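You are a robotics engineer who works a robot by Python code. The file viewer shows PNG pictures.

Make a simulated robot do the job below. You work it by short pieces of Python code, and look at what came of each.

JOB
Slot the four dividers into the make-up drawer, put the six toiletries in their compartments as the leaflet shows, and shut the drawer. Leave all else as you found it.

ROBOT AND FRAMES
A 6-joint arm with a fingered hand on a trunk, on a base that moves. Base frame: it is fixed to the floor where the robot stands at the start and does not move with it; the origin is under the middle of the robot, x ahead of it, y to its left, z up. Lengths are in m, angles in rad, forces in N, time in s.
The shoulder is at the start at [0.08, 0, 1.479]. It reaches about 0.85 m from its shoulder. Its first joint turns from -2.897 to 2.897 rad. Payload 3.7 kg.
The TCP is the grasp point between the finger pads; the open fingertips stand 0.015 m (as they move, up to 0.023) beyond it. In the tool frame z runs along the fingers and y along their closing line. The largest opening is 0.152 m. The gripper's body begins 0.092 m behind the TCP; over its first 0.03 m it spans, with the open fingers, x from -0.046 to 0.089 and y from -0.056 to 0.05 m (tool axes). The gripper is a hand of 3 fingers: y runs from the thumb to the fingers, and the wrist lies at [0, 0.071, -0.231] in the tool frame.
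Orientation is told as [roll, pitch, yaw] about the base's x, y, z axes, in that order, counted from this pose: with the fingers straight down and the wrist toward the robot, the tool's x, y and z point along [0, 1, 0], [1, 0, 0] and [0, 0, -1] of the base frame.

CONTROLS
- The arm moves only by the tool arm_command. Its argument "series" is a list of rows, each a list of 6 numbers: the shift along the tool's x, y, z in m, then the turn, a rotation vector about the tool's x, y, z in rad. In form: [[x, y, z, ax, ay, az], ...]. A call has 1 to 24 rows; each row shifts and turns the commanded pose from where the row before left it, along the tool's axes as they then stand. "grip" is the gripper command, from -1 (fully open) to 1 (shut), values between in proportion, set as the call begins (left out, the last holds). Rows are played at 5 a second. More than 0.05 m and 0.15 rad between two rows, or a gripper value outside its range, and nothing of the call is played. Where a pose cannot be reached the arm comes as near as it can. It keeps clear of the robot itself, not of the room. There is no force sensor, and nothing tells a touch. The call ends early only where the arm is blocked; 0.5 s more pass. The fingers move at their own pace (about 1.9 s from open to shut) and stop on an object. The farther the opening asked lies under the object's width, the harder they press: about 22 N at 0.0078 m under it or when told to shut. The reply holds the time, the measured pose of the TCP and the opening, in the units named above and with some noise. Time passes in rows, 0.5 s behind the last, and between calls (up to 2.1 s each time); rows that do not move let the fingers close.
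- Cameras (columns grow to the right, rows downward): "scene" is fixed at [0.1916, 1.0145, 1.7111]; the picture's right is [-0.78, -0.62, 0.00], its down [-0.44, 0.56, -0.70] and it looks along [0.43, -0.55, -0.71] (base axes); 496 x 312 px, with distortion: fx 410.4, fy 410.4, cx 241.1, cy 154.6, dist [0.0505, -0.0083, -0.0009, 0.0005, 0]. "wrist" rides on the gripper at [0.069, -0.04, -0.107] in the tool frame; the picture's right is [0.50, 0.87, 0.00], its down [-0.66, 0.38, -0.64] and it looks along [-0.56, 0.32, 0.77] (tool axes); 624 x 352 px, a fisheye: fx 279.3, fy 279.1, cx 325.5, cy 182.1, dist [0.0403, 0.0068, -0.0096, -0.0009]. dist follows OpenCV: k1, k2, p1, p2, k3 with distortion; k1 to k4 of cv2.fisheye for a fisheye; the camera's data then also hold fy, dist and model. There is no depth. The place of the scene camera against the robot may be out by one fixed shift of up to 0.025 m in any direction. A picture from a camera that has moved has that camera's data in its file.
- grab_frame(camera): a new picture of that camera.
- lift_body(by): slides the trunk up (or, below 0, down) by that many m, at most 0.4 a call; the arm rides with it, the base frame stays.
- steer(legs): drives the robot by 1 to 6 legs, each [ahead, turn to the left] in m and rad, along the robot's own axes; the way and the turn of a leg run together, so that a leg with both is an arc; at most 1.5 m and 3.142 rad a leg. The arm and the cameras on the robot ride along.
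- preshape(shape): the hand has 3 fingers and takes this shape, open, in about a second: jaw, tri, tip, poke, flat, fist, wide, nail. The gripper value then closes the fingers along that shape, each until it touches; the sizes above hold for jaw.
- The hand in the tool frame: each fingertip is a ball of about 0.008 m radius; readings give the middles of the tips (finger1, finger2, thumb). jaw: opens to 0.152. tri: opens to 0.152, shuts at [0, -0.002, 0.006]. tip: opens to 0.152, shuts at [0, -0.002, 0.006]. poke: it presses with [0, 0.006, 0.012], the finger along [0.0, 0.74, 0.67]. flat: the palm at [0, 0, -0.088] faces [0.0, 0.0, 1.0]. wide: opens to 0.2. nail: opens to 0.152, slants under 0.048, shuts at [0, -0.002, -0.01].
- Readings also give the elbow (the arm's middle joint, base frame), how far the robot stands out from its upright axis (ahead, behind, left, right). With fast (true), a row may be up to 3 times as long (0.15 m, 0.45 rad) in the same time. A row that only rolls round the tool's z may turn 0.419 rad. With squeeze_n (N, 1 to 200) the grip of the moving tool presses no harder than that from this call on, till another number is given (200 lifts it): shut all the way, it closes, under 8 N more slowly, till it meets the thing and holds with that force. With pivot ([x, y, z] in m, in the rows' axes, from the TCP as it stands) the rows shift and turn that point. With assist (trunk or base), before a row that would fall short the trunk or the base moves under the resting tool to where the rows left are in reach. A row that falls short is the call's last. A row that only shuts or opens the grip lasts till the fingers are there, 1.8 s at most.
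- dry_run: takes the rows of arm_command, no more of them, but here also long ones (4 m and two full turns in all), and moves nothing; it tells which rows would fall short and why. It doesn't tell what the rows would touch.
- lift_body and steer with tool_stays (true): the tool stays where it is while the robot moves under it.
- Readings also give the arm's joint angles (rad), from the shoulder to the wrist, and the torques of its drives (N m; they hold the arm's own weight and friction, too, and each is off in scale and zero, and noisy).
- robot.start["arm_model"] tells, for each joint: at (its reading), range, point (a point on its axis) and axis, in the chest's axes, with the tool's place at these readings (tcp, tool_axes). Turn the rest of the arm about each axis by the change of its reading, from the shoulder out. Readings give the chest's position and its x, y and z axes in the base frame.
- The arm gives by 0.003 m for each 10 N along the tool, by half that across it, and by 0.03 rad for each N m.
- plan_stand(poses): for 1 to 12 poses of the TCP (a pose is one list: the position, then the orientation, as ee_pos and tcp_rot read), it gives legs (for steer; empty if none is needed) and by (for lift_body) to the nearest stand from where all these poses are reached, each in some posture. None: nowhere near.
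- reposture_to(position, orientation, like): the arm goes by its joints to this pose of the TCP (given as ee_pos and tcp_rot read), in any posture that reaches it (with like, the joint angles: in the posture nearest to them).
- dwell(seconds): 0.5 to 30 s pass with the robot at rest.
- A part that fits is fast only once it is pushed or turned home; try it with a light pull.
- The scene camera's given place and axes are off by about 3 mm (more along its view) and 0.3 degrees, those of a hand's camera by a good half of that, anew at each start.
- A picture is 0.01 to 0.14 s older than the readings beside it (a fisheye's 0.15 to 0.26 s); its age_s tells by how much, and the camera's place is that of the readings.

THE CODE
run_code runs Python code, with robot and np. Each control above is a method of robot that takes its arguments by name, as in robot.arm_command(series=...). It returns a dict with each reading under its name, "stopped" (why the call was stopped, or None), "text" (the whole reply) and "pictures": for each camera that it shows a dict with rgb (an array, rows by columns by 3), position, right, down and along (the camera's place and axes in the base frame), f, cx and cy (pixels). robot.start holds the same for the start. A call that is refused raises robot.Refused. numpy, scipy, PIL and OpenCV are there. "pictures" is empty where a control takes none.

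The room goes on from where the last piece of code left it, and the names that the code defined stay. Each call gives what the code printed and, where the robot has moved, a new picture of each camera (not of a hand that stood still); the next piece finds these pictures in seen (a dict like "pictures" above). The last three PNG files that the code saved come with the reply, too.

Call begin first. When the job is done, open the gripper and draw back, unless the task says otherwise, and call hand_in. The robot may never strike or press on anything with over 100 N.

Request:
begin()

```text
The code runs in /workdir/runs/start0.
time_s: 0.0
ee_pos: [0.159, 0.4029, 0.9779]
tcp_rot: [0.001, 0.0, 0.0]
gripper_width: 0.1519
shape: jaw
fingertips: [[0.073, 0.0414, 0.0059], [-0.0734, 0.0413, 0.0064], [-0.0005, -0.0846, 0.0057]]
joint angles: [-1.215, 0.407, 0.0, 1.408, 0.717, -1.984, 1.457]
joint torques: [0.27, 10.85, 1.11, 4.57, 0.38, -0.04, 0.01]
elbow: [0.1396, 0.1572, 1.1797]
trunk travel left (down, up): [-0.839, 0.001]
robot x, y, heading: [-0.0001, 0.0031, 0.001]
stands out: [0.284, 0.268, 0.498, 0.304]
chest position: [-0.0012, 0.0013, 1.4789]
chest axes: [[1.0, 0.0, 0.0], [0.0, 1.0, -0.0001], [0.0, 0.0001, 1.0]]
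at 0 s; pictures: scene, wrist
```

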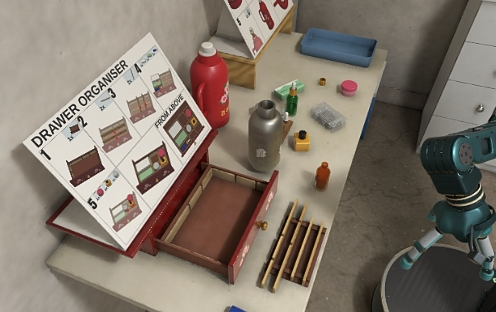

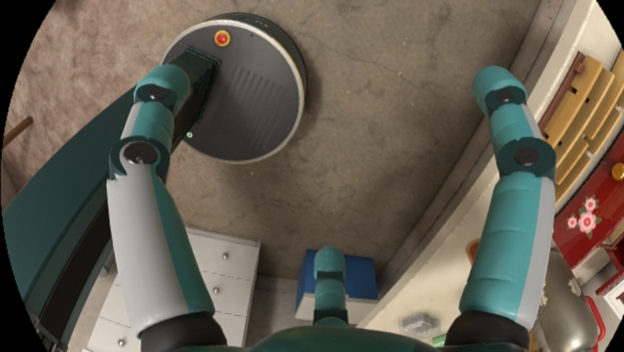

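```python
import numpy as np, cv2
from PIL import Image
s=robot.start
for k,v in s.items():
    if k not in('pictures','text'): print(k,v)
for c,p in s['pictures'].items():
    print(c,{k:v for k,v in p.items() if k!='rgb'})
im=Image.fromarray(s['pictures']['scene']['rgb'])
im.resize((496*3,312*3),Image.LANCZOS).save('scene3.png')
im.crop((20,20,230,260)).resize((210*5,240*5),Image.LANCZOS).save('leaf.png')
```

```text
stopped None
time_s 0.0
ee_pos [0.159, 0.4029, 0.9779]
tcp_rot [0.001, 0.0, 0.0]
gripper_width 0.1519
shape jaw
fingertips [[0.073, 0.0414, 0.0059], [-0.0734, 0.0413, 0.0064], [-0.0005, -0.0846, 0.0057]]
joint angles [-1.215, 0.407, 0.0, 1.408, 0.717, -1.984, 1.457]
joint torques [0.27, 10.85, 1.11, 4.57, 0.38, -0.04, 0.01]
elbow [0.1396, 0.1572, 1.1797]
trunk travel left (down, up) [-0.839, 0.001]
robot x, y, heading [-0.0001, 0.0031, 0.001]
stands out [0.284, 0.268, 0.498, 0.304]
chest position [-0.0012, 0.0013, 1.4789]
chest axes [[1.0, 0.0, 0.0], [0.0, 1.0, -0.0001], [0.0, 0.0001, 1.0]]
arm_model {'at': [-1.21527, 0.40684, 0.0, 1.40796, 0.71785, -1.98496, 1.457], 'range': [[-2.86234, 2.86234], [-1.15192, 2.16421], [0.0, 0.0], [0.03491, 2.56563], [-2.86234, 2.86234], [-2.00713, 0.95993], [-3.00197, 3.00197]], 'point': [[0.08, -0.0002, 0.0983], [0.08, -0.0002, 0.0001], [0.0941, 0.0378, -0.094], [0.1382, 0.1566, -0.2995], [0.1695, 0.2407, -0.3133], [0.2296, 0.4026, -0.2703], [0.1846, 0.4026, -0.3239]], 'axis': [[0.0, 0.0001, -1.0], [0.9374, -0.3482, -0.0001], [0.0, 0.0, 0.0], [0.9374, -0.3482, -0.0001], [0.3379, 0.9096, 0.2416], [0.7614, -0.1132, -0.6383], [-0.6425, -0.0002, -0.7663]], 'slides': [False, False, False, False, False, False, False], 'tcp': [0.159, 0.4026, -0.5009], 'tool_axes': [[-0.0003, 1.0, 0.0], [1.0, 0.0003, 0.0004], [0.0004, 0.0, -1.0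]]}
scene {'position': array([0.1916, 1.0145, 1.7111]), 'right': array([-0.7843, -0.6204,  0.    ]), 'down': array([-0.4434,  0.5605, -0.6995]), 'along': array([ 0.4339, -0.5486, -0.7147]), 'f': 410.4, 'cx': 241.1, 'cy': 154.6, 'fy': 410.4, 'dist': array([ 0.0505, -0.0083, -0.0009,  0.0005,  0.    ]), 'model': 'radial', 'age_s': 0.025}
wrist {'position': array([0.1205, 0.4722, 1.0841]), 'right': array([0.8663, 0.4996, 0.0013]), 'down': array([ 0.3809, -0.6621,  0.6454]), 'along': array([ 0.3233, -0.5586, -0.7638]), 'f': 279.3, 'cx': 325.5, 'cy': 182.1, 'fy': 279.1, 'dist': array([ 0.0403,  0.0068, -0.0096, -0.0009]), 'model': 'fisheye', 'age_s': 0.221}
at 0 s; pictures: scene3.png, leaf.png
```

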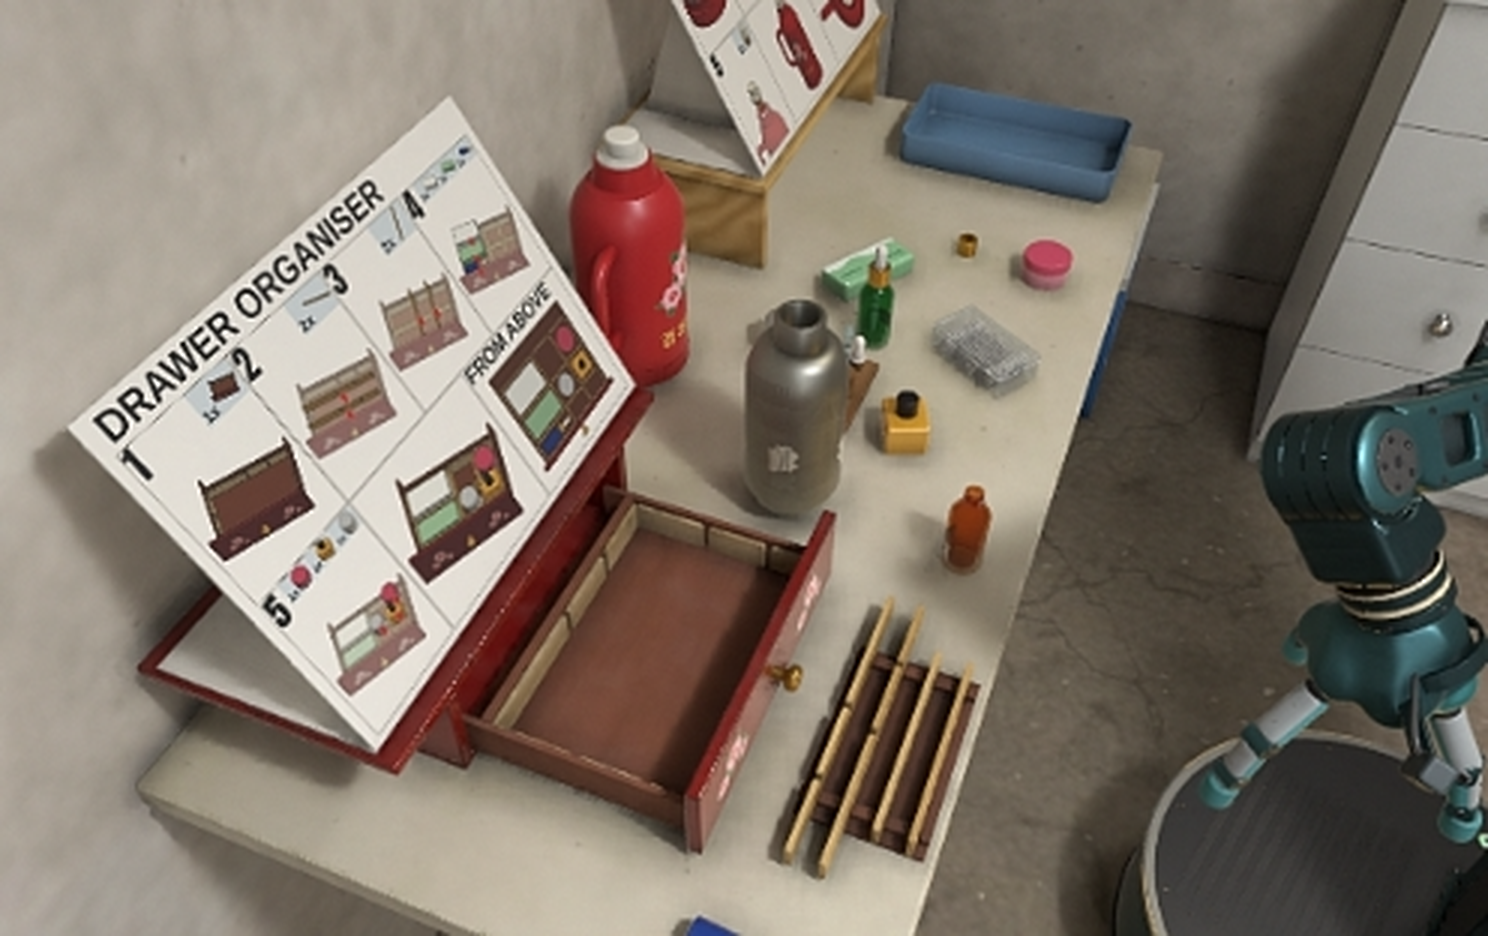

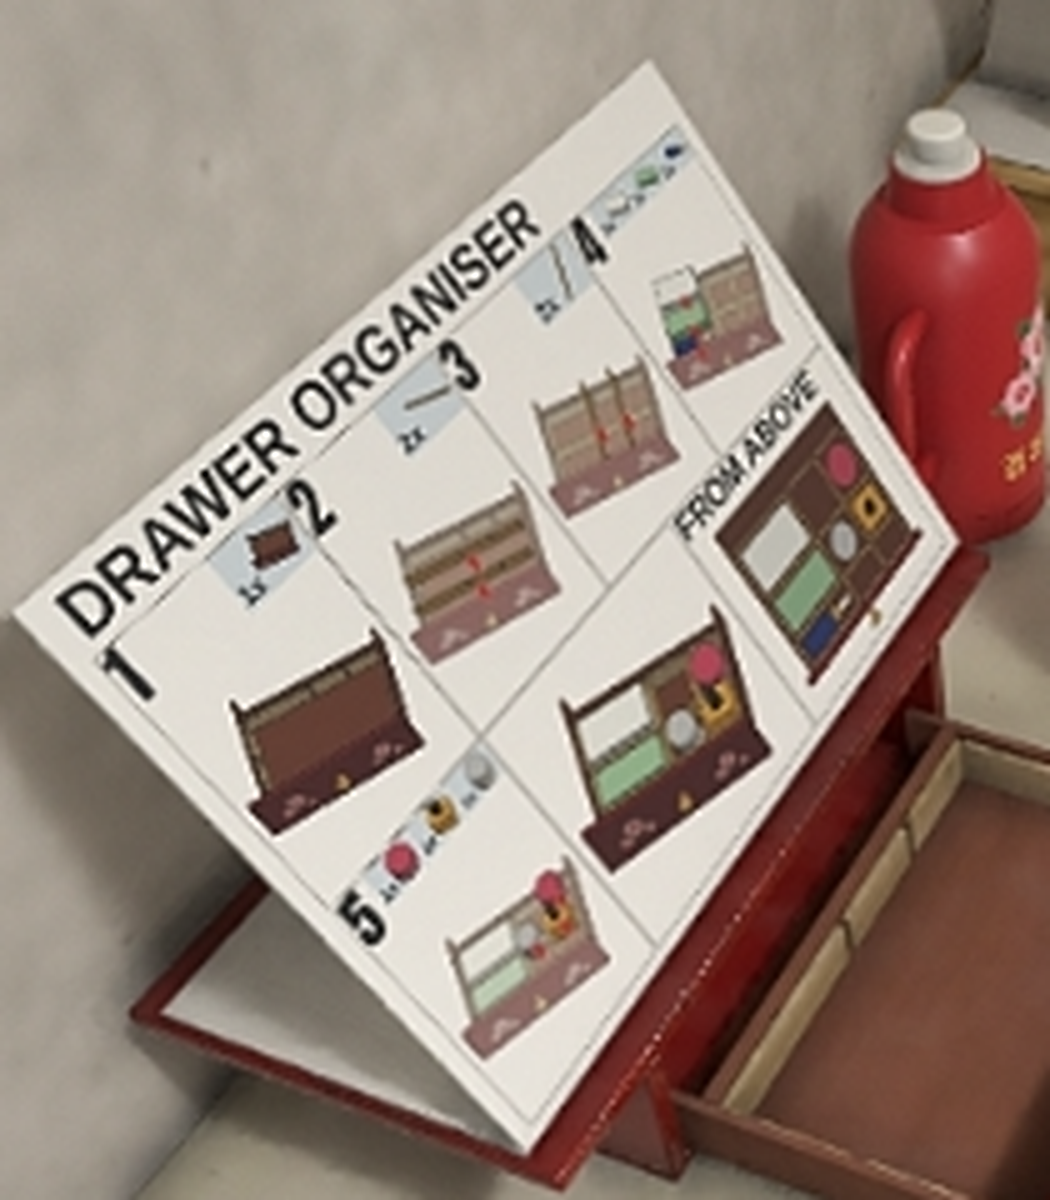

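```python
from scipy.spatial.transform import Rotation as Rot
from PIL import ImageDraw
np.set_printoptions(precision=4,suppress=True,linewidth=150)
R0=np.array([[0,1,0],[1,0,0],[0,0,-1.]]).T
def rpy2R(rpy): return Rot.from_euler('xyz',rpy).as_matrix()@R0
def R2rpy(R): return Rot.from_matrix(R@R0.T).as_euler('xyz')
def ray(p,uv):
    uv=np.array(uv,float).reshape(-1,1,2)
    K=np.array([[p['f'],0,p['cx']],[0,p['fy'],p['cy']],[0,0,1]])
    if p['model']=='fisheye':
        x=(uv[:,0,0]-p['cx'])/p['f']; y=(uv[:,0,1]-p['cy'])/p['fy']
        td=np.hypot(x,y); t=td.copy(); k=p['dist']
        for _ in range(20):
            f=t*(1+k[0]*t**2+k[1]*t**4+k[2]*t**6+k[3]*t**8)-td
            df=1+3*k[0]*t**2+5*k[1]*t**4+7*k[2]*t**6+9*k[3]*t**8
            t=t-f/df
        s=np.sin(t)/np.maximum(td,1e-9)
        d=np.stack([x*s,y*s,np.cos(t)],1)
    else:
        n=cv2.undistortPoints(uv,K,np.array(p['dist']))[:,0]
        d=np.c_[n,np.ones(len(n))]
    M=np.array([p['right'],p['down'],p['along']])
    d=d@M; d/=np.linalg.norm(d,axis=1)[:,None]
    return d if len(d)>1 else d[0]
def proj(p,P):
    P=np.array(P,float).reshape(-1,3)
    M=np.array([p['right'],p['down'],p['along']])
    c=(P-p['position'])@M.T
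    k=p['dist']
    if p['model']=='fisheye':
        r=np.hypot(c[:,0],c[:,1]); t=np.arctan2(r,c[:,2])
        td=t*(1+k[0]*t**2+k[1]*t**4+k[2]*t**6+k[3]*t**8)
        u=p['f']*td*c[:,0]/np.maximum(r,1e-12)+p['cx']; v=p['fy']*td*c[:,1]/np.maximum(r,1e-12)+p['cy']
    else:
        x=c[:,0]/c[:,2]; y=c[:,1]/c[:,2]; r2=x*x+y*y
        g=1+k[0]*r2+k[1]*r2**2+k[4]*r2**3
        u=p['f']*(x*g+2*k[2]*x*y+k[3]*(r2+2*x*x))+p['cx']; v=p['fy']*(y*g+k[2]*(r2+2*y*y)+2*k[3]*x*y)+p['cy']
    o=np.c_[u,v]
    return o if len(o)>1 else o[0]
def onz(p,uv,z):
    d=ray(p,uv).reshape(-1,3); t=(z-p['position'][2])/d[:,2]
    o=p['position']+d*t[:,None]
    return o if len(o)>1 else o[0]
def tri(obs):
    A=np.zeros((3,3));b=np.zeros(3)
    for p,uv in obs:
        d=ray(p,uv); Q=np.eye(3)-np.outer(d,d); A+=Q; b+=Q@p['position']
    X=np.linalg.solve(A,b)
    return X,[np.round(proj(p,X)-np.array(uv),1) for p,uv in obs]
def zoom(p,box=None,k=3,name='z.png',grid=0,pts=None):
    im=Image.fromarray(p['rgb'])
    if box is None: box=(0,0,im.width,im.height)
    box=[int(b) for b in box]
    im=im.crop(box).resize((int((box[2]-box[0])*k),int((box[3]-box[1])*k)),Image.BICUBIC)
    d=ImageDraw.Draw(im)
    if grid:
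        for u in range((box[0]//grid+1)*grid,box[2],grid):
            x=(u+.5-box[0])*k; d.line([x,0,x,8],fill=(255,255,0)); d.text((x+2,8),str(u),fill=(255,255,0))
        for v in range((box[1]//grid+1)*grid,box[3],grid):
            y=(v+.5-box[1])*k; d.line([0,y,8,y],fill=(255,255,0)); d.text((10,y-5),str(v),fill=(255,255,0))
    if pts is not None:
        for u,v in np.array(pts).reshape(-1,2):
            x=(u+.5-box[0])*k;y=(v+.5-box[1])*k
            d.ellipse([x-2,y-2,x+2,y+2],outline=(0,255,255))
    im.save(name)
S0=robot.start['pictures']['scene']; W0=robot.start['pictures']['wrist']
print(tri([(S0,(263.5,226)),(W0,(619,173))]))
for z in (0.75,0.8,0.85):
    print(z, onz(S0,[(46,262),(306,311),(386,50),(263,226),(232,283),(322,188),(349,90),(300,283),(238,309)],z))
zoom(W0,k=2.5,name='w.png',grid=20)
```

```text
(array([0.4992, 0.5388, 0.9021]), [array([ 0.4, -2.6]), array([ 0.3, -5. ])])
0.75 [[ 0.9293  0.8939  0.75  ]
 [ 0.3321  0.5887  0.75  ]
 [ 0.6765 -0.6046  0.75  ]
 [ 0.5537  0.4579  0.75  ]
 [ 0.5142  0.6433  0.75  ]
 [ 0.4951  0.2358  0.75  ]
 [ 0.6651 -0.2537  0.75  ]
 [ 0.3812  0.5376  0.75  ]
 [ 0.4613  0.6854  0.75  ]]
0.8 [[ 0.8909  0.9002  0.8   ]
 [ 0.3248  0.6109  0.8   ]
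 [ 0.6513 -0.5204  0.8   ]
 [ 0.5349  0.4869  0.8   ]
 [ 0.4974  0.6626  0.8   ]
 [ 0.4793  0.2764  0.8   ]
 [ 0.6405 -0.1877  0.8   ]
 [ 0.3713  0.5624  0.8   ]
 [ 0.4473  0.7026  0.8   ]]
0.85 [[ 0.8526  0.9065  0.85  ]
 [ 0.3175  0.633   0.85  ]
 [ 0.6261 -0.4361  0.85  ]
 [ 0.516   0.5159  0.85  ]
 [ 0.4807  0.6819  0.85  ]
 [ 0.4635  0.3169  0.85  ]
 [ 0.6159 -0.1217  0.85  ]
 [ 0.3615  0.5873  0.85  ]
 [ 0.4333  0.7197  0.85  ]]
at 0 s; pictures: w.png
```

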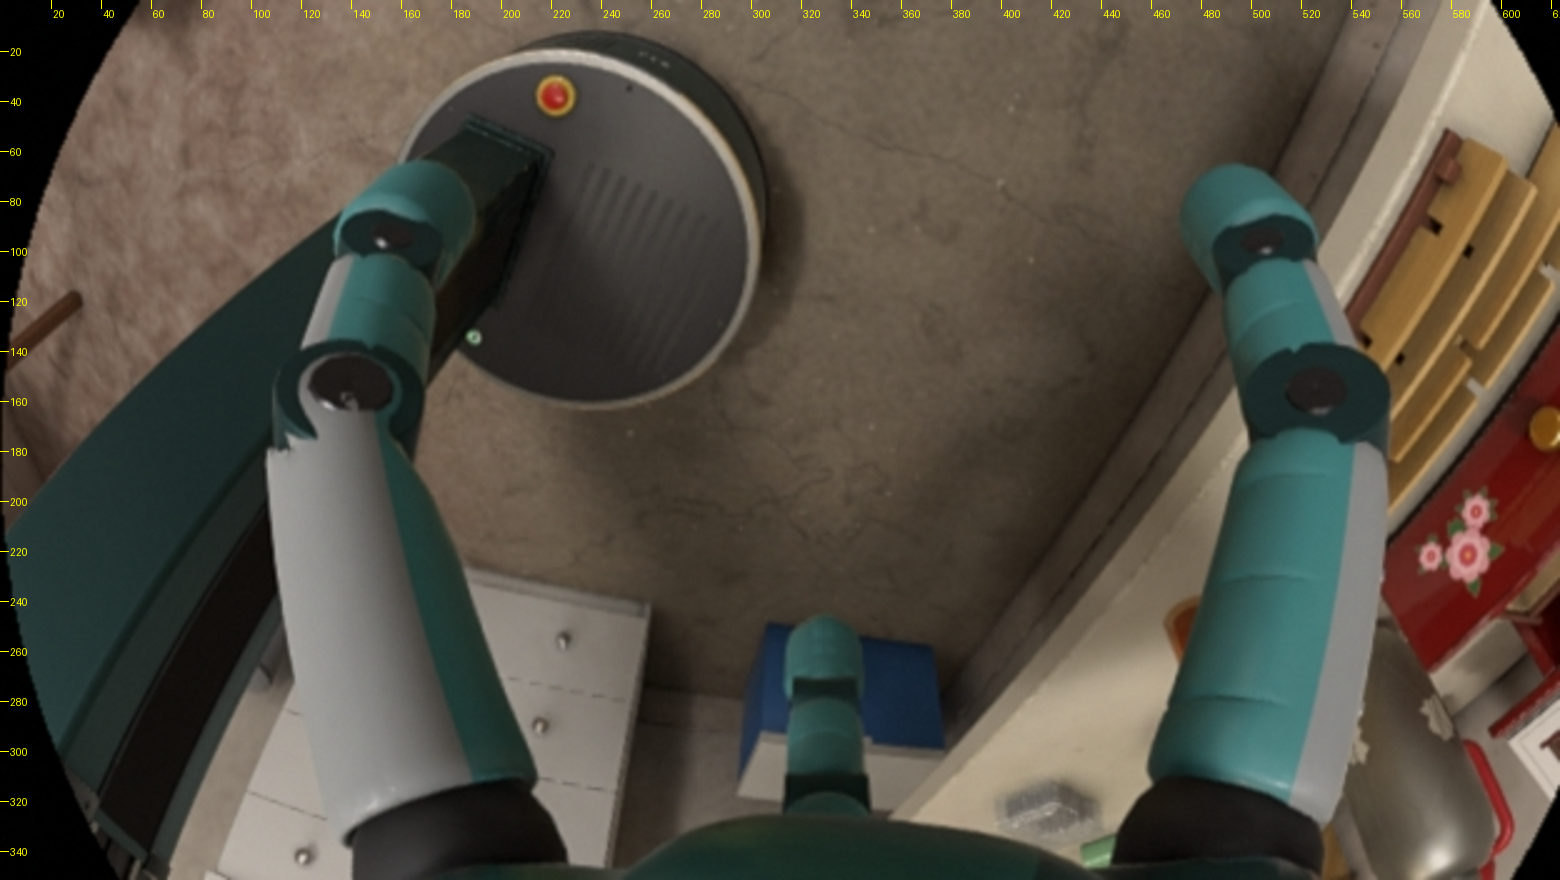

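```python
from scipy.optimize import least_squares
AM=robot.start['arm_model']
Q0=np.array(AM['at']); RNG=np.array(AM['range']); PT=np.array(AM['point']); AX=np.array(AM['axis'])
TCP0=np.array(AM['tcp']); TA0=np.array(AM['tool_axes']).T
IDX=[0,1,3,4,5,6]
def fk(q):
    R=np.eye(3);t=np.zeros(3);pts=[]
    for i in IDX:
        pts.append(R@PT[i]+t)
        Ri=Rot.from_rotvec(AX[i]/np.linalg.norm(AX[i])*(q[i]-Q0[i])).as_matrix()
        t=R@(PT[i]-Ri@PT[i])+t; R=R@Ri
    return R@TCP0+t,R@TA0,np.array(pts)
def ik(pos,R,chest,head,q0=None,n=12):
    C=Rot.from_euler('z',head).as_matrix()
    p=C.T@(np.array(pos)-chest); Rr=C.T@R
    def f(x):
        q=np.zeros(7);q[IDX]=x
        a,b,_=fk(q)
        return np.r_[a-p,0.3*Rot.from_matrix(b@Rr.T).as_rotvec()]
    sols=[]
    rs=np.random.RandomState(0)
    for k in range(n):
        x0=rs.uniform(RNG[IDX,0],RNG[IDX,1]) if (q0 is None or k>0) else np.clip(np.array(q0)[IDX],RNG[IDX,0]+1e-4,RNG[IDX,1]-1e-4)
        r=least_squares(f,x0,bounds=(RNG[IDX,0],RNG[IDX,1]),max_nfev=60)
        if r.cost<1e-7:
            q=np.zeros(7);q[IDX]=r.x
            if not any(np.abs(q-s).max()<0.05 for s in sols): sols.append(q)
    return sols
H=np.radians(16); N=np.array([np.cos(H),np.sin(H),0]); T=np.array([-np.sin(H),np.cos(H),0])
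ch=0.15*N+0.3*T+np.array([0,0,1.479])
for yaw in range(-180,180,45):
    R=rpy2R([0,0,H+np.radians(yaw)])
    for nm,P in (('div',0.56*N+0.41*T+[0,0,0.9]),('drw',0.73*N+0.36*T+[0,0,0.9])):
        for q in ik(P,R,ch,H,n=6):
            print(yaw,nm,np.round(q,2),'elbow z',round(fk(q)[2][2][2]+1.479,2))
```

```text
-180 div [-0.4  -0.05  0.    1.73 -0.3  -1.04 -2.68] elbow z 1.14
-180 drw [-0.14  0.43  0.    1.07 -0.12 -0.81 -2.95] elbow z 1.18
-135 div [-0.21 -0.04  0.    1.72  0.4  -1.1   2.49] elbow z 1.14
-135 drw [-0.02  0.5   0.    0.95  0.56 -0.99  2.18] elbow z 1.2
-90 div [-0.12  0.1   0.    1.56  0.69 -1.56  1.72] elbow z 1.14
-45 div [-0.16  0.26  0.    1.34  0.6  -1.98  1.08] elbow z 1.16
90 div [-0.5   0.23  0.    1.38 -0.64 -1.92 -1.2 ] elbow z 1.16
135 div [-0.52  0.07  0.    1.59 -0.67 -1.47 -1.84] elbow z 1.14
135 drw [-0.24  0.56  0.    0.84 -0.67 -1.1  -1.9 ] elbow z 1.21
at 0 s; pictures: none, as the robot has not moved
```

```python
LAST={}
def upd(r):
    global LAST
    if 'ee_pos' in r: LAST=r
    return r
upd(robot.start)
def pose(): return np.array(LAST['ee_pos']),rpy2R(LAST['tcp_rot'])
def brief(r=None):
    r=r or LAST
    print('t',r['time_s'],'pos',r['ee_pos'],'rpy',np.round(np.degrees(r['tcp_rot']),1),'w',r['gripper_width'],'q',r['joint angles'],'stop',r['stopped'])
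def chest(): return np.array(LAST['chest position']),LAST['robot x, y, heading'][2]
c,h=chest()
Rt=rpy2R([0,0,np.radians(100)])
for P in ([0.25,0.3,1.15],[0.3,0.2,1.15],[0.35,0.1,1.15],[0.3,0.3,1.1]):
    for yaw in (100,130):
        print(P,yaw,[np.round(q,2) for q in ik(P,rpy2R([0,0,np.radians(yaw)]),c,h,n=8)])
r=robot.grab_frame(camera='wrist'); print(r.keys()); print(r['text'])
```

```text
[0.25, 0.3, 1.15] 100 []
[0.25, 0.3, 1.15] 130 []
[0.3, 0.2, 1.15] 100 []
[0.3, 0.2, 1.15] 130 []
[0.35, 0.1, 1.15] 100 []
[0.35, 0.1, 1.15] 130 []
[0.3, 0.3, 1.1] 100 []
[0.3, 0.3, 1.1] 130 []
dict_keys(['stopped', 'text', 'taken', 'pictures'])
taken
at 0 s; pictures: none, as the robot has not moved
```

```python
c0=np.array([0,0,1.479])
for yaw in (170,135,100):
    print('yaw',yaw)
    for z in (0.87,0.95,1.0,1.05,1.1,1.15,1.2,1.25):
        row=''
        for x in np.arange(0.25,0.86,0.05):
            s=ik([x,0,z],rpy2R([0,0,np.radians(yaw)]),c0,0,q0=[0,.3,0,1.4,-.3,-1.3,-2.4],n=1)
            row+=(' %5.2f'%s[0][5] if s else '    - ')
        print(z,row)
print(np.arange(0.25,0.86,0.05))
```

```text
yaw 170
0.87  -0.77 -0.83 -0.87 -0.89 -0.88 -0.84 -0.77 -0.61    -     -     -     -     - 
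0.95  -1.05 -1.13 -1.17 -1.19 -1.18 -1.15 -1.08 -0.98 -0.81    -     -     -     - 
1.0  -1.25 -1.33 -1.38 -1.39 -1.37 -1.33 -1.26 -1.16 -1.02 -0.72    -     -     - 
1.05     -     -  -1.60 -1.59 -1.56 -1.51 -1.43 -1.33 -1.19 -0.98    -     -     - 
1.1     -     -     -     -  -1.76 -1.68 -1.59 -1.48 -1.35 -1.16    -     -     - 
1.15     -     -     -     -     -     -     -  -1.63 -1.49 -1.30    -     -     - 
1.2     -     -     -     -     -     -     -     -  -1.61 -1.42 -1.08    -     - 
1.25     -     -     -     -     -     -     -     -     -  -1.52 -1.19    -     - 
yaw 135
0.87  -1.25 -1.23 -1.21 -1.20 -1.16 -1.11 -1.01 -0.79    -     -     -     -     - 
0.95  -1.48 -1.47 -1.47 -1.45 -1.42 -1.37 -1.29 -1.18 -0.96    -     -     -     - 
1.0  -1.65 -1.64 -1.64 -1.61 -1.58 -1.52 -1.45 -1.34 -1.19    -     -     -     - 
1.05     -  -1.83 -1.82 -1.78 -1.74 -1.67 -1.59 -1.49 -1.35 -1.04    -     -     - 
1.1     -     -  -2.01 -1.96 -1.90 -1.82 -1.73 -1.62 -1.48 -1.27    -     -     - 
1.15     -     -     -     -     -  -1.96 -1.86 -1.74 -1.60 -1.40    -     -     - 
1.2     -     -     -     -     -     -  -1.98 -1.85 -1.71 -1.51    -     -     - 
1.25     -     -     -     -     -     -     -  -1.95 -1.80 -1.60    -     -     - 
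yaw 100
0.87  -1.69 -1.66 -1.63 -1.59 -1.53 -1.45 -1.29    -     -     -     -     -     - 
0.95  -1.92 -1.89 -1.86 -1.82 -1.77 -1.70 -1.60 -1.43    -     -     -     -     - 
1.0     -     -  -2.00 -1.96 -1.90 -1.83 -1.74 -1.61    -     -     -     -     - 
1.05     -     -     -     -     -  -1.96 -1.87 -1.75 -1.55    -     -     -     - 
1.1     -     -     -     -     -     -  -1.98 -1.87 -1.70    -     -     -     - 
1.15     -     -     -     -     -     -     -  -1.97 -1.81    -     -     -     - 
1.2     -     -     -     -     -     -     -     -  -1.90    -     -     -     - 
1.25     -     -     -     -     -     -     -     -  -1.98    -     -     -     - 
[0.25 0.3  0.35 0.4  0.45 0.5  0.55 0.6  0.65 0.7  0.75 0.8  0.85]
at 0 s; pictures: none, as the robot has not moved
```

```python
CP=np.array([0.069,-0.04,-0.107])
Rw=rpy2R(robot.start['tcp_rot'])
CM=Rw.T@np.array([W0['right'],W0['down'],W0['along']]).T  # columns: cam axes in tool
CP=Rw.T@(W0['position']-np.array(robot.start['ee_pos'])); print(CP,CM.T)
def cam2tool(cpos,look,roll):
    a=np.array(look,float)-cpos; a/=np.linalg.norm(a)
    r=np.cross(a,[0,0,1.]); 
    if np.linalg.norm(r)<1e-3: r=-T.copy()
    r/=np.linalg.norm(r); d=np.cross(a,r)
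    r2=r*np.cos(roll)+d*np.sin(roll); d2=np.cross(a,r2)
    R=np.array([r2,d2,a]).T@CM.T
    U,_,Vt=np.linalg.svd(R); R=U@Vt
    return np.array(cpos)-R@CP,R
def margin(q): return np.min(np.minimum(q[IDX]-RNG[IDX,0],RNG[IDX,1]-q[IDX]))
def armpts(q,c=None,h=None):
    if c is None: c,h=chest()
    C=Rot.from_euler('z',h).as_matrix()
    return fk(q)[2]@C.T+c
def NT(P): 
    P=np.array(P); return np.stack([P@N,P@T,P[...,2]],-1)
def B(n,t,z): return n*N+t*T+np.array([0,0,z])
def views(cpos,look,c=None,h=None,rolls=range(0,360,30),n=4):
    if c is None: c,h=chest()
    for roll in rolls:
        p,R=cam2tool(np.array(cpos,float),look,np.radians(roll))
        for q in ik(p,R,c,h,n=n):
            a=armpts(q,c,h)
            print(roll,'tcp',np.round(NT(p),2),'q',np.round(q,2),'m',round(margin(q),2),'elb',np.round(NT(a[2]),2),'wr',np.round(NT(a[4]),2))
print(NT(onz(W0,[(480,110),(420,230),(540,20),(400,280)],0)))
views(B(0.45,0.35,1.25),B(0.75,0.38,0.9))
```

```text
[ 0.0694 -0.0385 -0.1061] [[ 0.4996  0.8663 -0.0008]
 [-0.6615  0.3809 -0.6461]
 [-0.5594  0.3233  0.7632]]
[[ 1.0524  0.1234  0.    ]
 [ 1.1374 -0.7069  0.    ]
 [ 1.1305  0.6188  0.    ]
 [ 1.2811 -1.3062  0.    ]]
0 tcp [0.54 0.36 1.15] q [-1.17  0.25  0.    1.45  1.21  0.2   0.84] m 0.76 elb [0.15 0.07 1.16] wr [0.32 0.28 1.16]
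30 tcp [0.54 0.36 1.15] q [-1.32  0.48  0.    1.08  1.13  0.88  1.14] m 0.08 elb [0.17 0.14 1.19] wr [0.3  0.37 1.15]
30 tcp [0.54 0.36 1.15] q [-1.32  0.48  0.    1.08 -2.01 -0.88 -2.  ] m 0.85 elb [0.17 0.14 1.19] wr [0.3  0.37 1.15]
270 tcp [0.53 0.37 1.15] q [-0.73  0.6   0.    1.45  0.88 -1.79  0.61] m 0.22 elb [0.27 0.08 1.22] wr [0.5  0.19 1.3 ]
300 tcp [0.54 0.37 1.15] q [-0.78  0.35  0.    1.64  0.97 -1.25  0.78] m 0.76 elb [0.21 0.05 1.17] wr [0.43 0.17 1.24]
330 tcp [0.54 0.36 1.15] q [-0.94  0.2   0.    1.65  0.98 -0.56  0.92] m 0.92 elb [0.16 0.04 1.15] wr [0.36 0.2  1.19]
at 0 s; pictures: none, as the robot has not moved
```

```python
CMD=None  # my record of the commanded pose
def rows_from(path,start):
    p,R=start; rows=[]
    for p2,R2 in path:
        rows.append(list(R.T@(p2-p))+list(Rot.from_matrix(R.T@R2).as_rotvec())); p,R=p2,R2
    return [[float(x) for x in r] for r in rows]
def interp(a,b,step=0.03,rstep=0.12):
    (p,R),(p2,R2)=a,b
    rv=Rot.from_matrix(R.T@R2).as_rotvec()
    n=max(1,int(np.ceil(max(np.linalg.norm(p2-p)/step,np.linalg.norm(rv)/rstep)-1e-9)))
    return [(p+(p2-p)*k/n,R@Rot.from_rotvec(rv*k/n).as_matrix()) for k in range(1,n+1)]
def play(path,start=None,verbose=True,**kw):
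    global CMD
    start=start or pose()
    rows=rows_from(path,start)
    for i in range(0,len(rows),24):
        r=upd(robot.arm_command(series=rows[i:i+24],**kw))
        if r['stopped']:
            print('STOPPED',r['stopped']); CMD=None
            brief(); return r
    CMD=path[-1]
    if verbose:
        brief(); p,R=pose()
        print('  err mm',np.round((p-CMD[0])*1000,1),'deg',np.round(np.degrees(Rot.from_matrix(R@CMD[1].T).as_rotvec()),2))
    return r
def qpose(q):
    c,h=chest(); C=Rot.from_euler('z',h).as_matrix(); a,b,_=fk(q); return C@a+c,C@b
def qnow(): return np.array(LAST['joint angles'])
def jpath(q2,pR=None):
    q=qnow(); n=2
    p0,R0_=pose(); a0,b0=qpose(q); a1,b1=qpose(q2)
    if pR is None: pR=(a1,b1)
    while True:
        path=[]
        for k in range(1,n+1):
            s=k/n; a,b=qpose(q+(q2-q)*s)
            a=a+(1-s)*(p0-a0)+s*(pR[0]-a1)
            b=Rot.from_rotvec((1-s)*Rot.from_matrix(R0_@b0.T).as_rotvec()+s*Rot.from_matrix(pR[1]@b1.T).as_rotvec()).as_matrix()@b
            path.append((a,b))
        rw=np.array(rows_from(path,(p0,R0_)))
        if np.linalg.norm(rw[:,:3],axis=1).max()<0.04 and np.linalg.norm(rw[:,3:],axis=1).max()<0.13: return path
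        n+=1
def solve(p,R,q0=None):
    c,h=chest(); s=ik(p,R,c,h,q0=qnow() if q0 is None else q0,n=1)
    if not s:
        s=ik(p,R,c,h,n=8); s.sort(key=lambda q:np.abs(q-qnow()).sum())
    return s[0] if s else None
PICS={}
def snap(name,cam='wrist'):
    r=robot.grab_frame(camera=cam)
    p=r['pictures'][cam]; PICS[name]=p; return p
p,R=cam2tool(B(0.45,0.35,1.25),B(0.75,0.38,0.9),np.radians(330))
q=solve(p,R); print(q)
path=jpath(q,(p,R)); print(np.round(NT(np.array([a for a,b in path])),2))
r=play(path)
```

```text
[-0.944   0.2043  0.      1.6463  0.9808 -0.559   0.921 ]
[[0.28 0.36 0.98]
 [0.29 0.38 0.98]
 [0.31 0.4  0.99]
 [0.33 0.41 0.99]
 [0.34 0.42 1.  ]
 [0.37 0.43 1.02]
 [0.39 0.44 1.03]
 [0.41 0.44 1.05]
 [0.43 0.43 1.06]
 [0.46 0.43 1.08]
 [0.48 0.42 1.1 ]
 [0.5  0.4  1.12]
 [0.52 0.39 1.14]
 [0.54 0.36 1.15]]
t 3.5 pos [0.4188, 0.5002, 1.1545] rpy [ 77.2  10.1 -51.1] w 0.1519 q [-0.948, 0.208, 0.0, 1.648, 0.969, -0.564, 0.935] stop None
  err mm [0.  1.2 0.7] deg [-0.3   0.14  0.14]
at 3 s; pictures: scene, wrist
```

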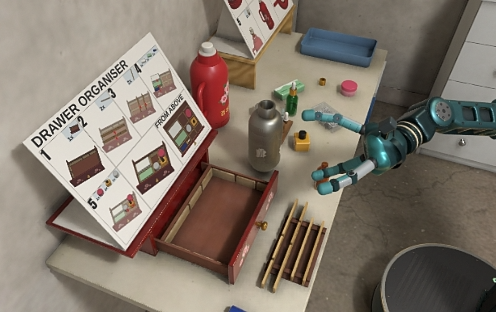

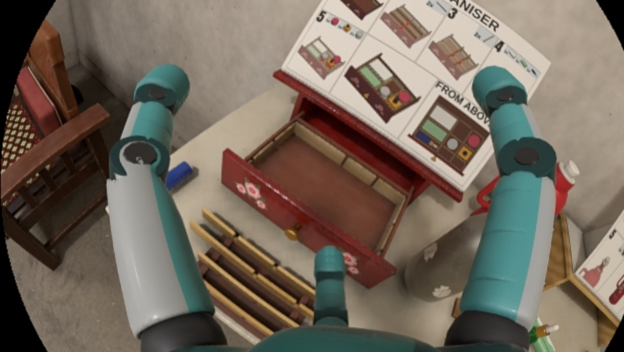

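```python
W1=snap('W1'); 
zoom(W1,(140,0,560,340),k=4,name='a.png',grid=20)
zoom(S0,(140,130,350,312),k=6,name='b.png',grid=10)
```

```text
at 3 s; pictures: a.png, b.png
```

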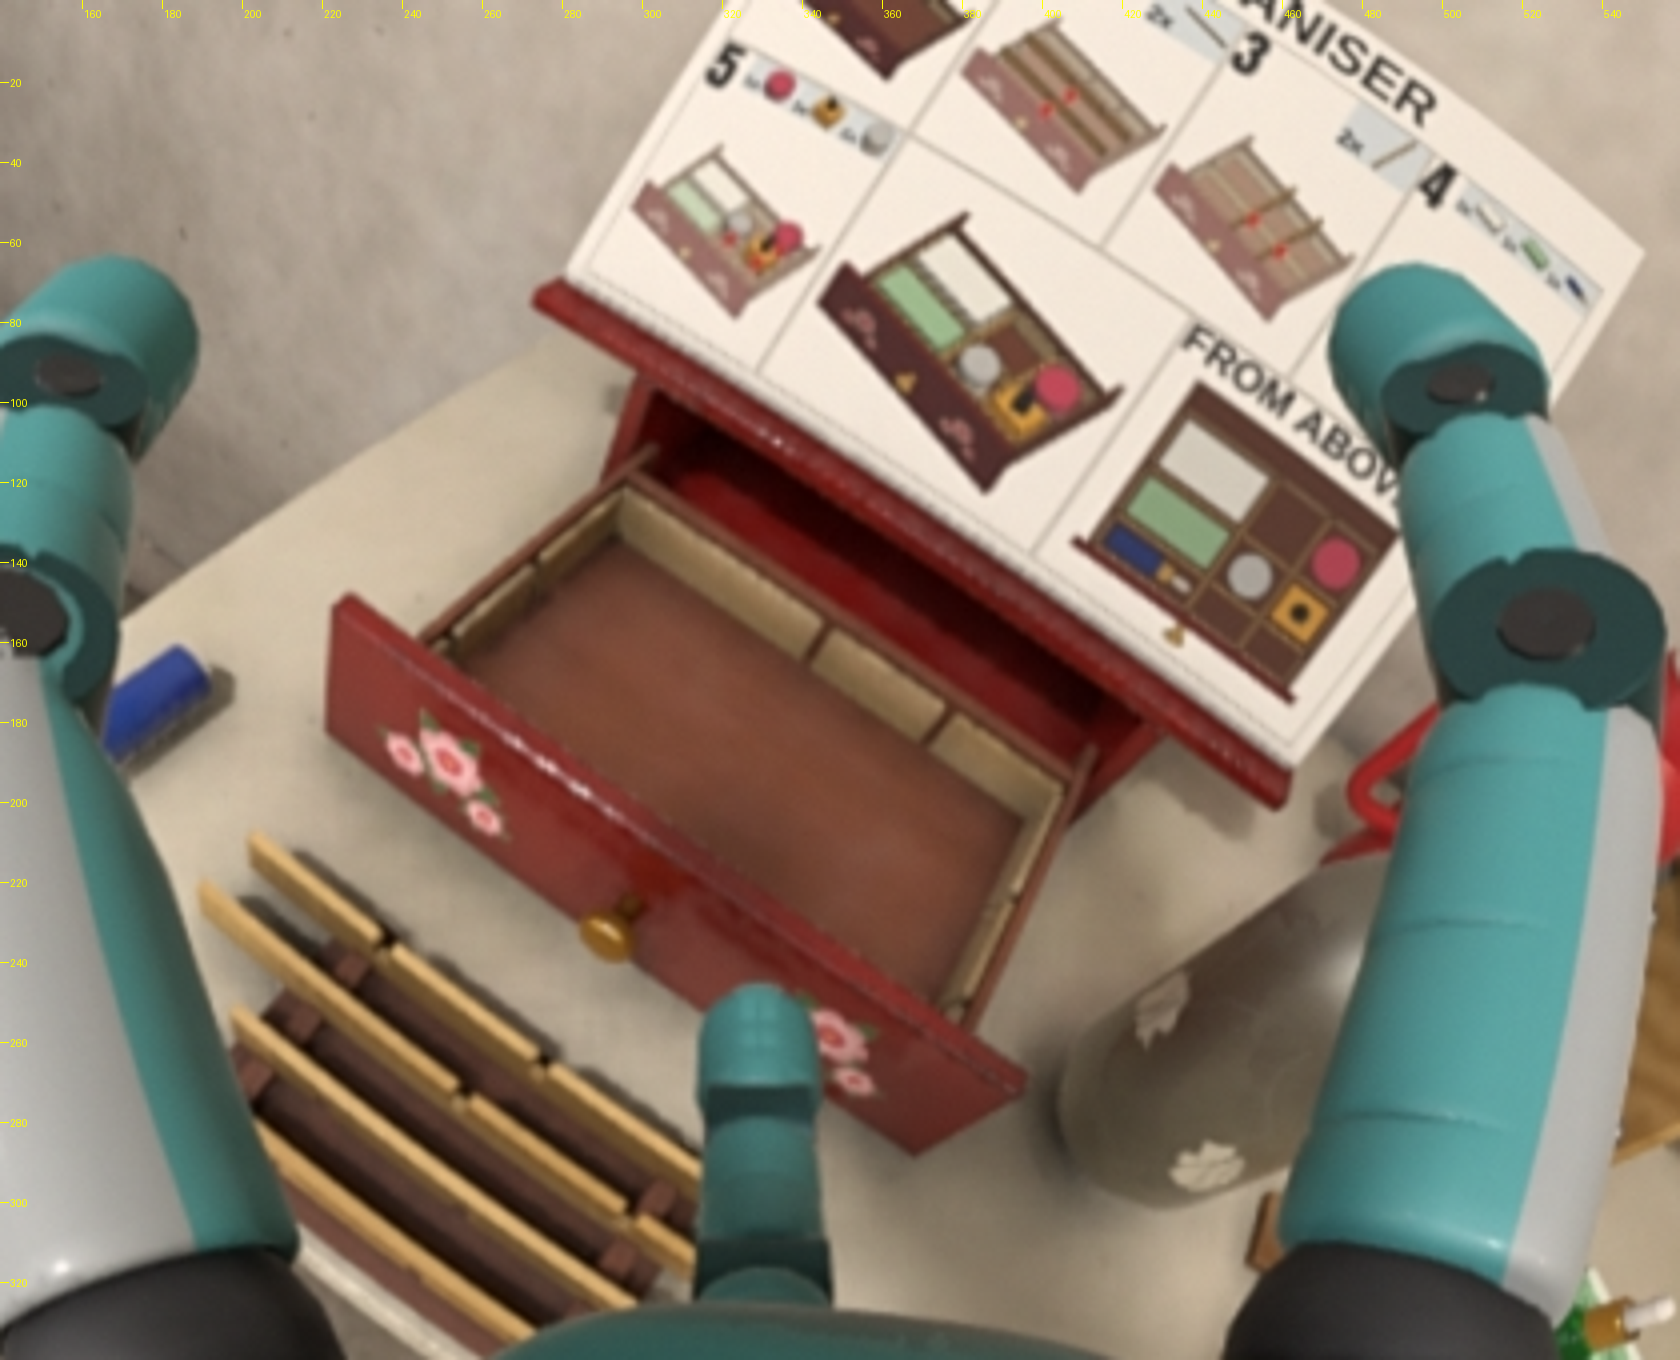

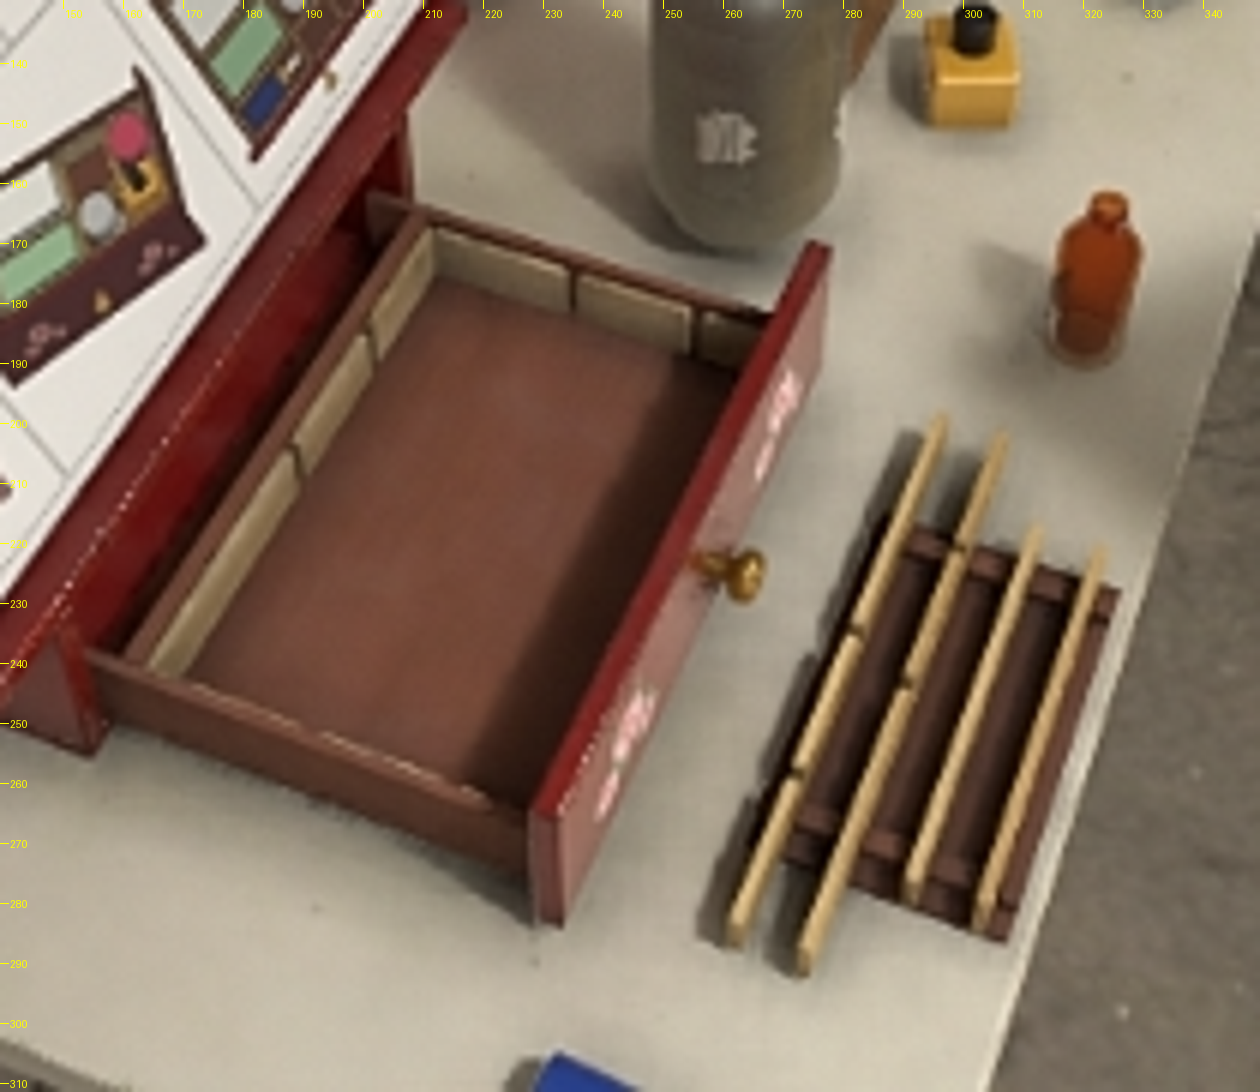

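```python
def A(u,v): return (140+u/4-.5,v/4-.5)
def Bq(u,v): return (140+u/6-.5,130+v/6-.5)
pairs={'knob':(A(608,932),Bq(745,575)),'frontTL':(A(334,605),Bq(560,817)),'frontTR':(A(1024,1090),Bq(831,250)),'frontBL':(A(326,730),Bq(562,925)),
'slot1':(A(822,630),Bq(297,450)),'slot2':(A(950,712),Bq(370,332)),'inBL':(A(628,490),Bq(148,662)),'inBR':(A(1062,785),Bq(432,228)),
'L1end':(A(255,835),Bq(737,915)),'L2end':(A(205,885),Bq(805,945)),'S1end':(A(238,1010),Bq(915,872)),'notch11':(A(388,942),Bq(795,772)),'notch12':(A(543,1062),Bq(855,632)),
'leafBL':(A(567,275),(125,250)),'leafBR':(A(1295,765),(212,128)),'leafTR':(A(1643,252),(149.5,32))}
for k,(a,b) in pairs.items():
    X,e=tri([(W1,a),(S0,b)]); print(k,np.round(NT(X),4),e)
```

```text
knob [0.6326 0.3791 0.8973] [array([-3.1,  2. ]), array([-1.4, -1.7])]
frontTL [0.6501 0.5245 0.9373] [array([-3.4,  2.1]), array([-1.8, -2.1])]
frontTR [0.6477 0.2345 0.9389] [array([-5. ,  2.1]), array([-1. , -2.6])]
frontBL [0.6506 0.5247 0.858 ] [array([-2.8,  1.9]), array([-1.7, -1.8])]
slot1 [0.8272 0.3865 0.8927] [array([-2.8,  1.3]), array([-0.8, -2.1])]
slot2 [0.8275 0.3169 0.8942] [array([-3.5,  1.4]), array([-0.7, -2.5])]
inBL [0.8321 0.5013 0.8943] [array([-2.4,  1.2]), array([-0.9, -2. ])]
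inBR [0.826 0.255 0.899] [array([-3.3,  1.2]), array([-0.5, -2.3])]
L1end [0.5892 0.5053 0.8746] [array([-2.6,  1.9]), array([-1.7, -1.5])]
L2end [0.5628 0.5058 0.8719] [array([-2.5,  2. ]), array([-1.8, -1.3])]
S1end [0.5347 0.464  0.8731] [array([-2.7,  2.3]), array([-1.9, -1.3])]
notch11 [0.5893 0.4409 0.8727] [array([-2.8,  2.1]), array([-1.7, -1.5])]
notch12 [0.5882 0.371  0.8709] [array([-3.1,  2.3]), array([-1.6, -1.6])]
leafBL [0.8685 0.5845 0.9568] [array([-2.9,  1.5]), array([-1.2, -2.8])]
leafBR [0.8567 0.1752 0.965 ] [array([-3.3,  0.7]), array([ 0.1, -2.2])]
leafTR [1.0055 0.1727 1.216 ] [array([-2.7,  0.3]), array([ 0.8, -2.1])]
at 3 s; pictures: none, as the robot has not moved
```

```python
print('chair feet',NT(onz(W1,[(55,266),(8,235),(105,178)],0)))
print('table',NT(onz(W1,[(107,209),(275,85),(215,312)],0.84)))
print('table S',NT(onz(S0,[(46,262),(306,311),(386,50),(165,311)],0.84)))
print('blue',NT(onz(W1,[(185,168),(168,182)],0.85)))
print('flask base',NT(onz(W1,[(425,275)],0.86)), NT(onz(S0,[(264,160)],0.86)))
zoom(W1,(0,0,260,352),k=4,name='a.png',grid=20)
print(LAST['stands out'],LAST['robot x, y, heading'])
```

```text
chair feet [[0.2118 1.1883 0.    ]
 [0.0776 1.5343 0.    ]
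 [0.6912 1.3794 0.    ]]
table [[0.4959 0.6362 0.84  ]
 [0.9702 0.6389 0.84  ]
 [0.4932 0.3984 0.84  ]]
table S [[ 1.0764  0.633   0.84  ]
 [ 0.4798  0.5163  0.84  ]
 [ 0.4818 -0.6094  0.84  ]
 [ 0.7603  0.6316  0.84  ]]
blue [[0.6387 0.5929 0.85  ]
 [0.5988 0.5928 0.85  ]]
flask base [0.7364 0.1416 0.86  ] [0.7115 0.1471 0.86  ]
[0.484, 0.268, 0.58, 0.304] [-0.0001, 0.0031, 0.001]
at 3 s; pictures: a.png
```

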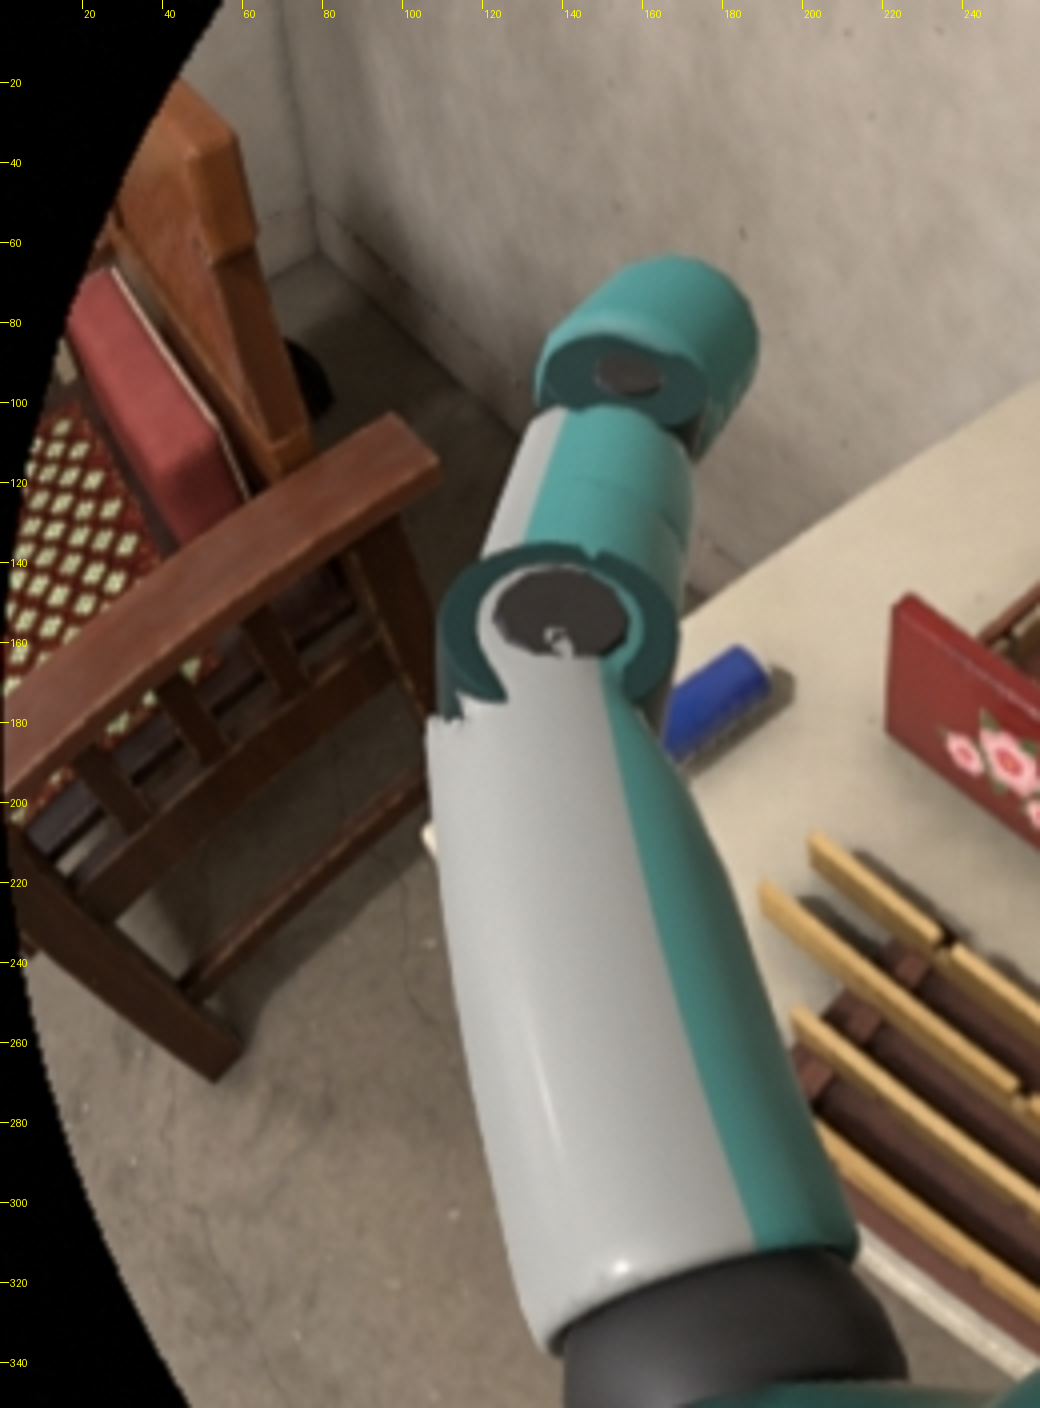

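```python
def base():
    x,y,h=LAST['robot x, y, heading']; c=np.array(LAST['chest position'])
    print('base NT',np.round(NT([x,y,0])[:2],3),'head(table) deg',round(np.degrees(h-H),1),'chest',np.round(NT(c),4),'tcp',np.round(NT(LAST['ee_pos']),4))
r=upd(robot.steer(legs=[[0,float(np.radians(61))]],tool_stays=True)); brief(); base()
if not r['stopped']:
    r=upd(robot.steer(legs=[[0.27,0]])); brief(); base()
print(r['text'])
```

```text
t 12.8 pos [0.4153, 0.5024, 1.1537] rpy [ 77.5  10.2 -50.8] w 0.1519 q [0.333, 0.133, 0.0, 1.742, 1.143, -0.75, 0.794] stop None
base NT [-0.002  0.   ] head(table) deg 45.4 chest [-0.0008  0.0014  1.4789] tcp [0.5377 0.3685 1.1537]
t 15.2 pos [0.5417, 0.7395, 1.1525] rpy [ 77.5  10.2 -50.7] w 0.1519 q [0.333, 0.133, 0.0, 1.742, 1.143, -0.75, 0.794] stop None
base NT [0.188 0.19 ] head(table) deg 45.2 chest [0.1897 0.193  1.4779] tcp [0.7245 0.5615 1.1525]
time_s: 15.2
ee_pos: [0.5417, 0.7395, 1.1525]
tcp_rot: [1.352, 0.178, -0.885]
gripper_width: 0.1519
shape: jaw
fingertips: [[0.073, 0.0414, 0.0059], [-0.0734, 0.0413, 0.0064], [-0.0005, -0.0846, 0.0057]]
joint angles: [0.333, 0.133, 0.0, 1.742, 1.143, -0.75, 0.794]
joint torques: [-0.06, 8.79, 0.89, 5.48, 0.35, 0.63, -0.15]
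elbow: [0.2236, 0.3609, 1.1434]
trunk travel left (down, up): [-0.839, 0.001]
robot x, y, heading: [0.1287, 0.2347, 1.069]
stands out: [0.689, 0.268, 0.304, 0.304]
chest position: [0.1292, 0.2378, 1.4779]
chest axes: [[0.476, 0.8795, -0.0014], [-0.8795, 0.476, 0.0], [0.0007, 0.0012, 1.0]]
at 15 s; pictures: scene, wrist
```

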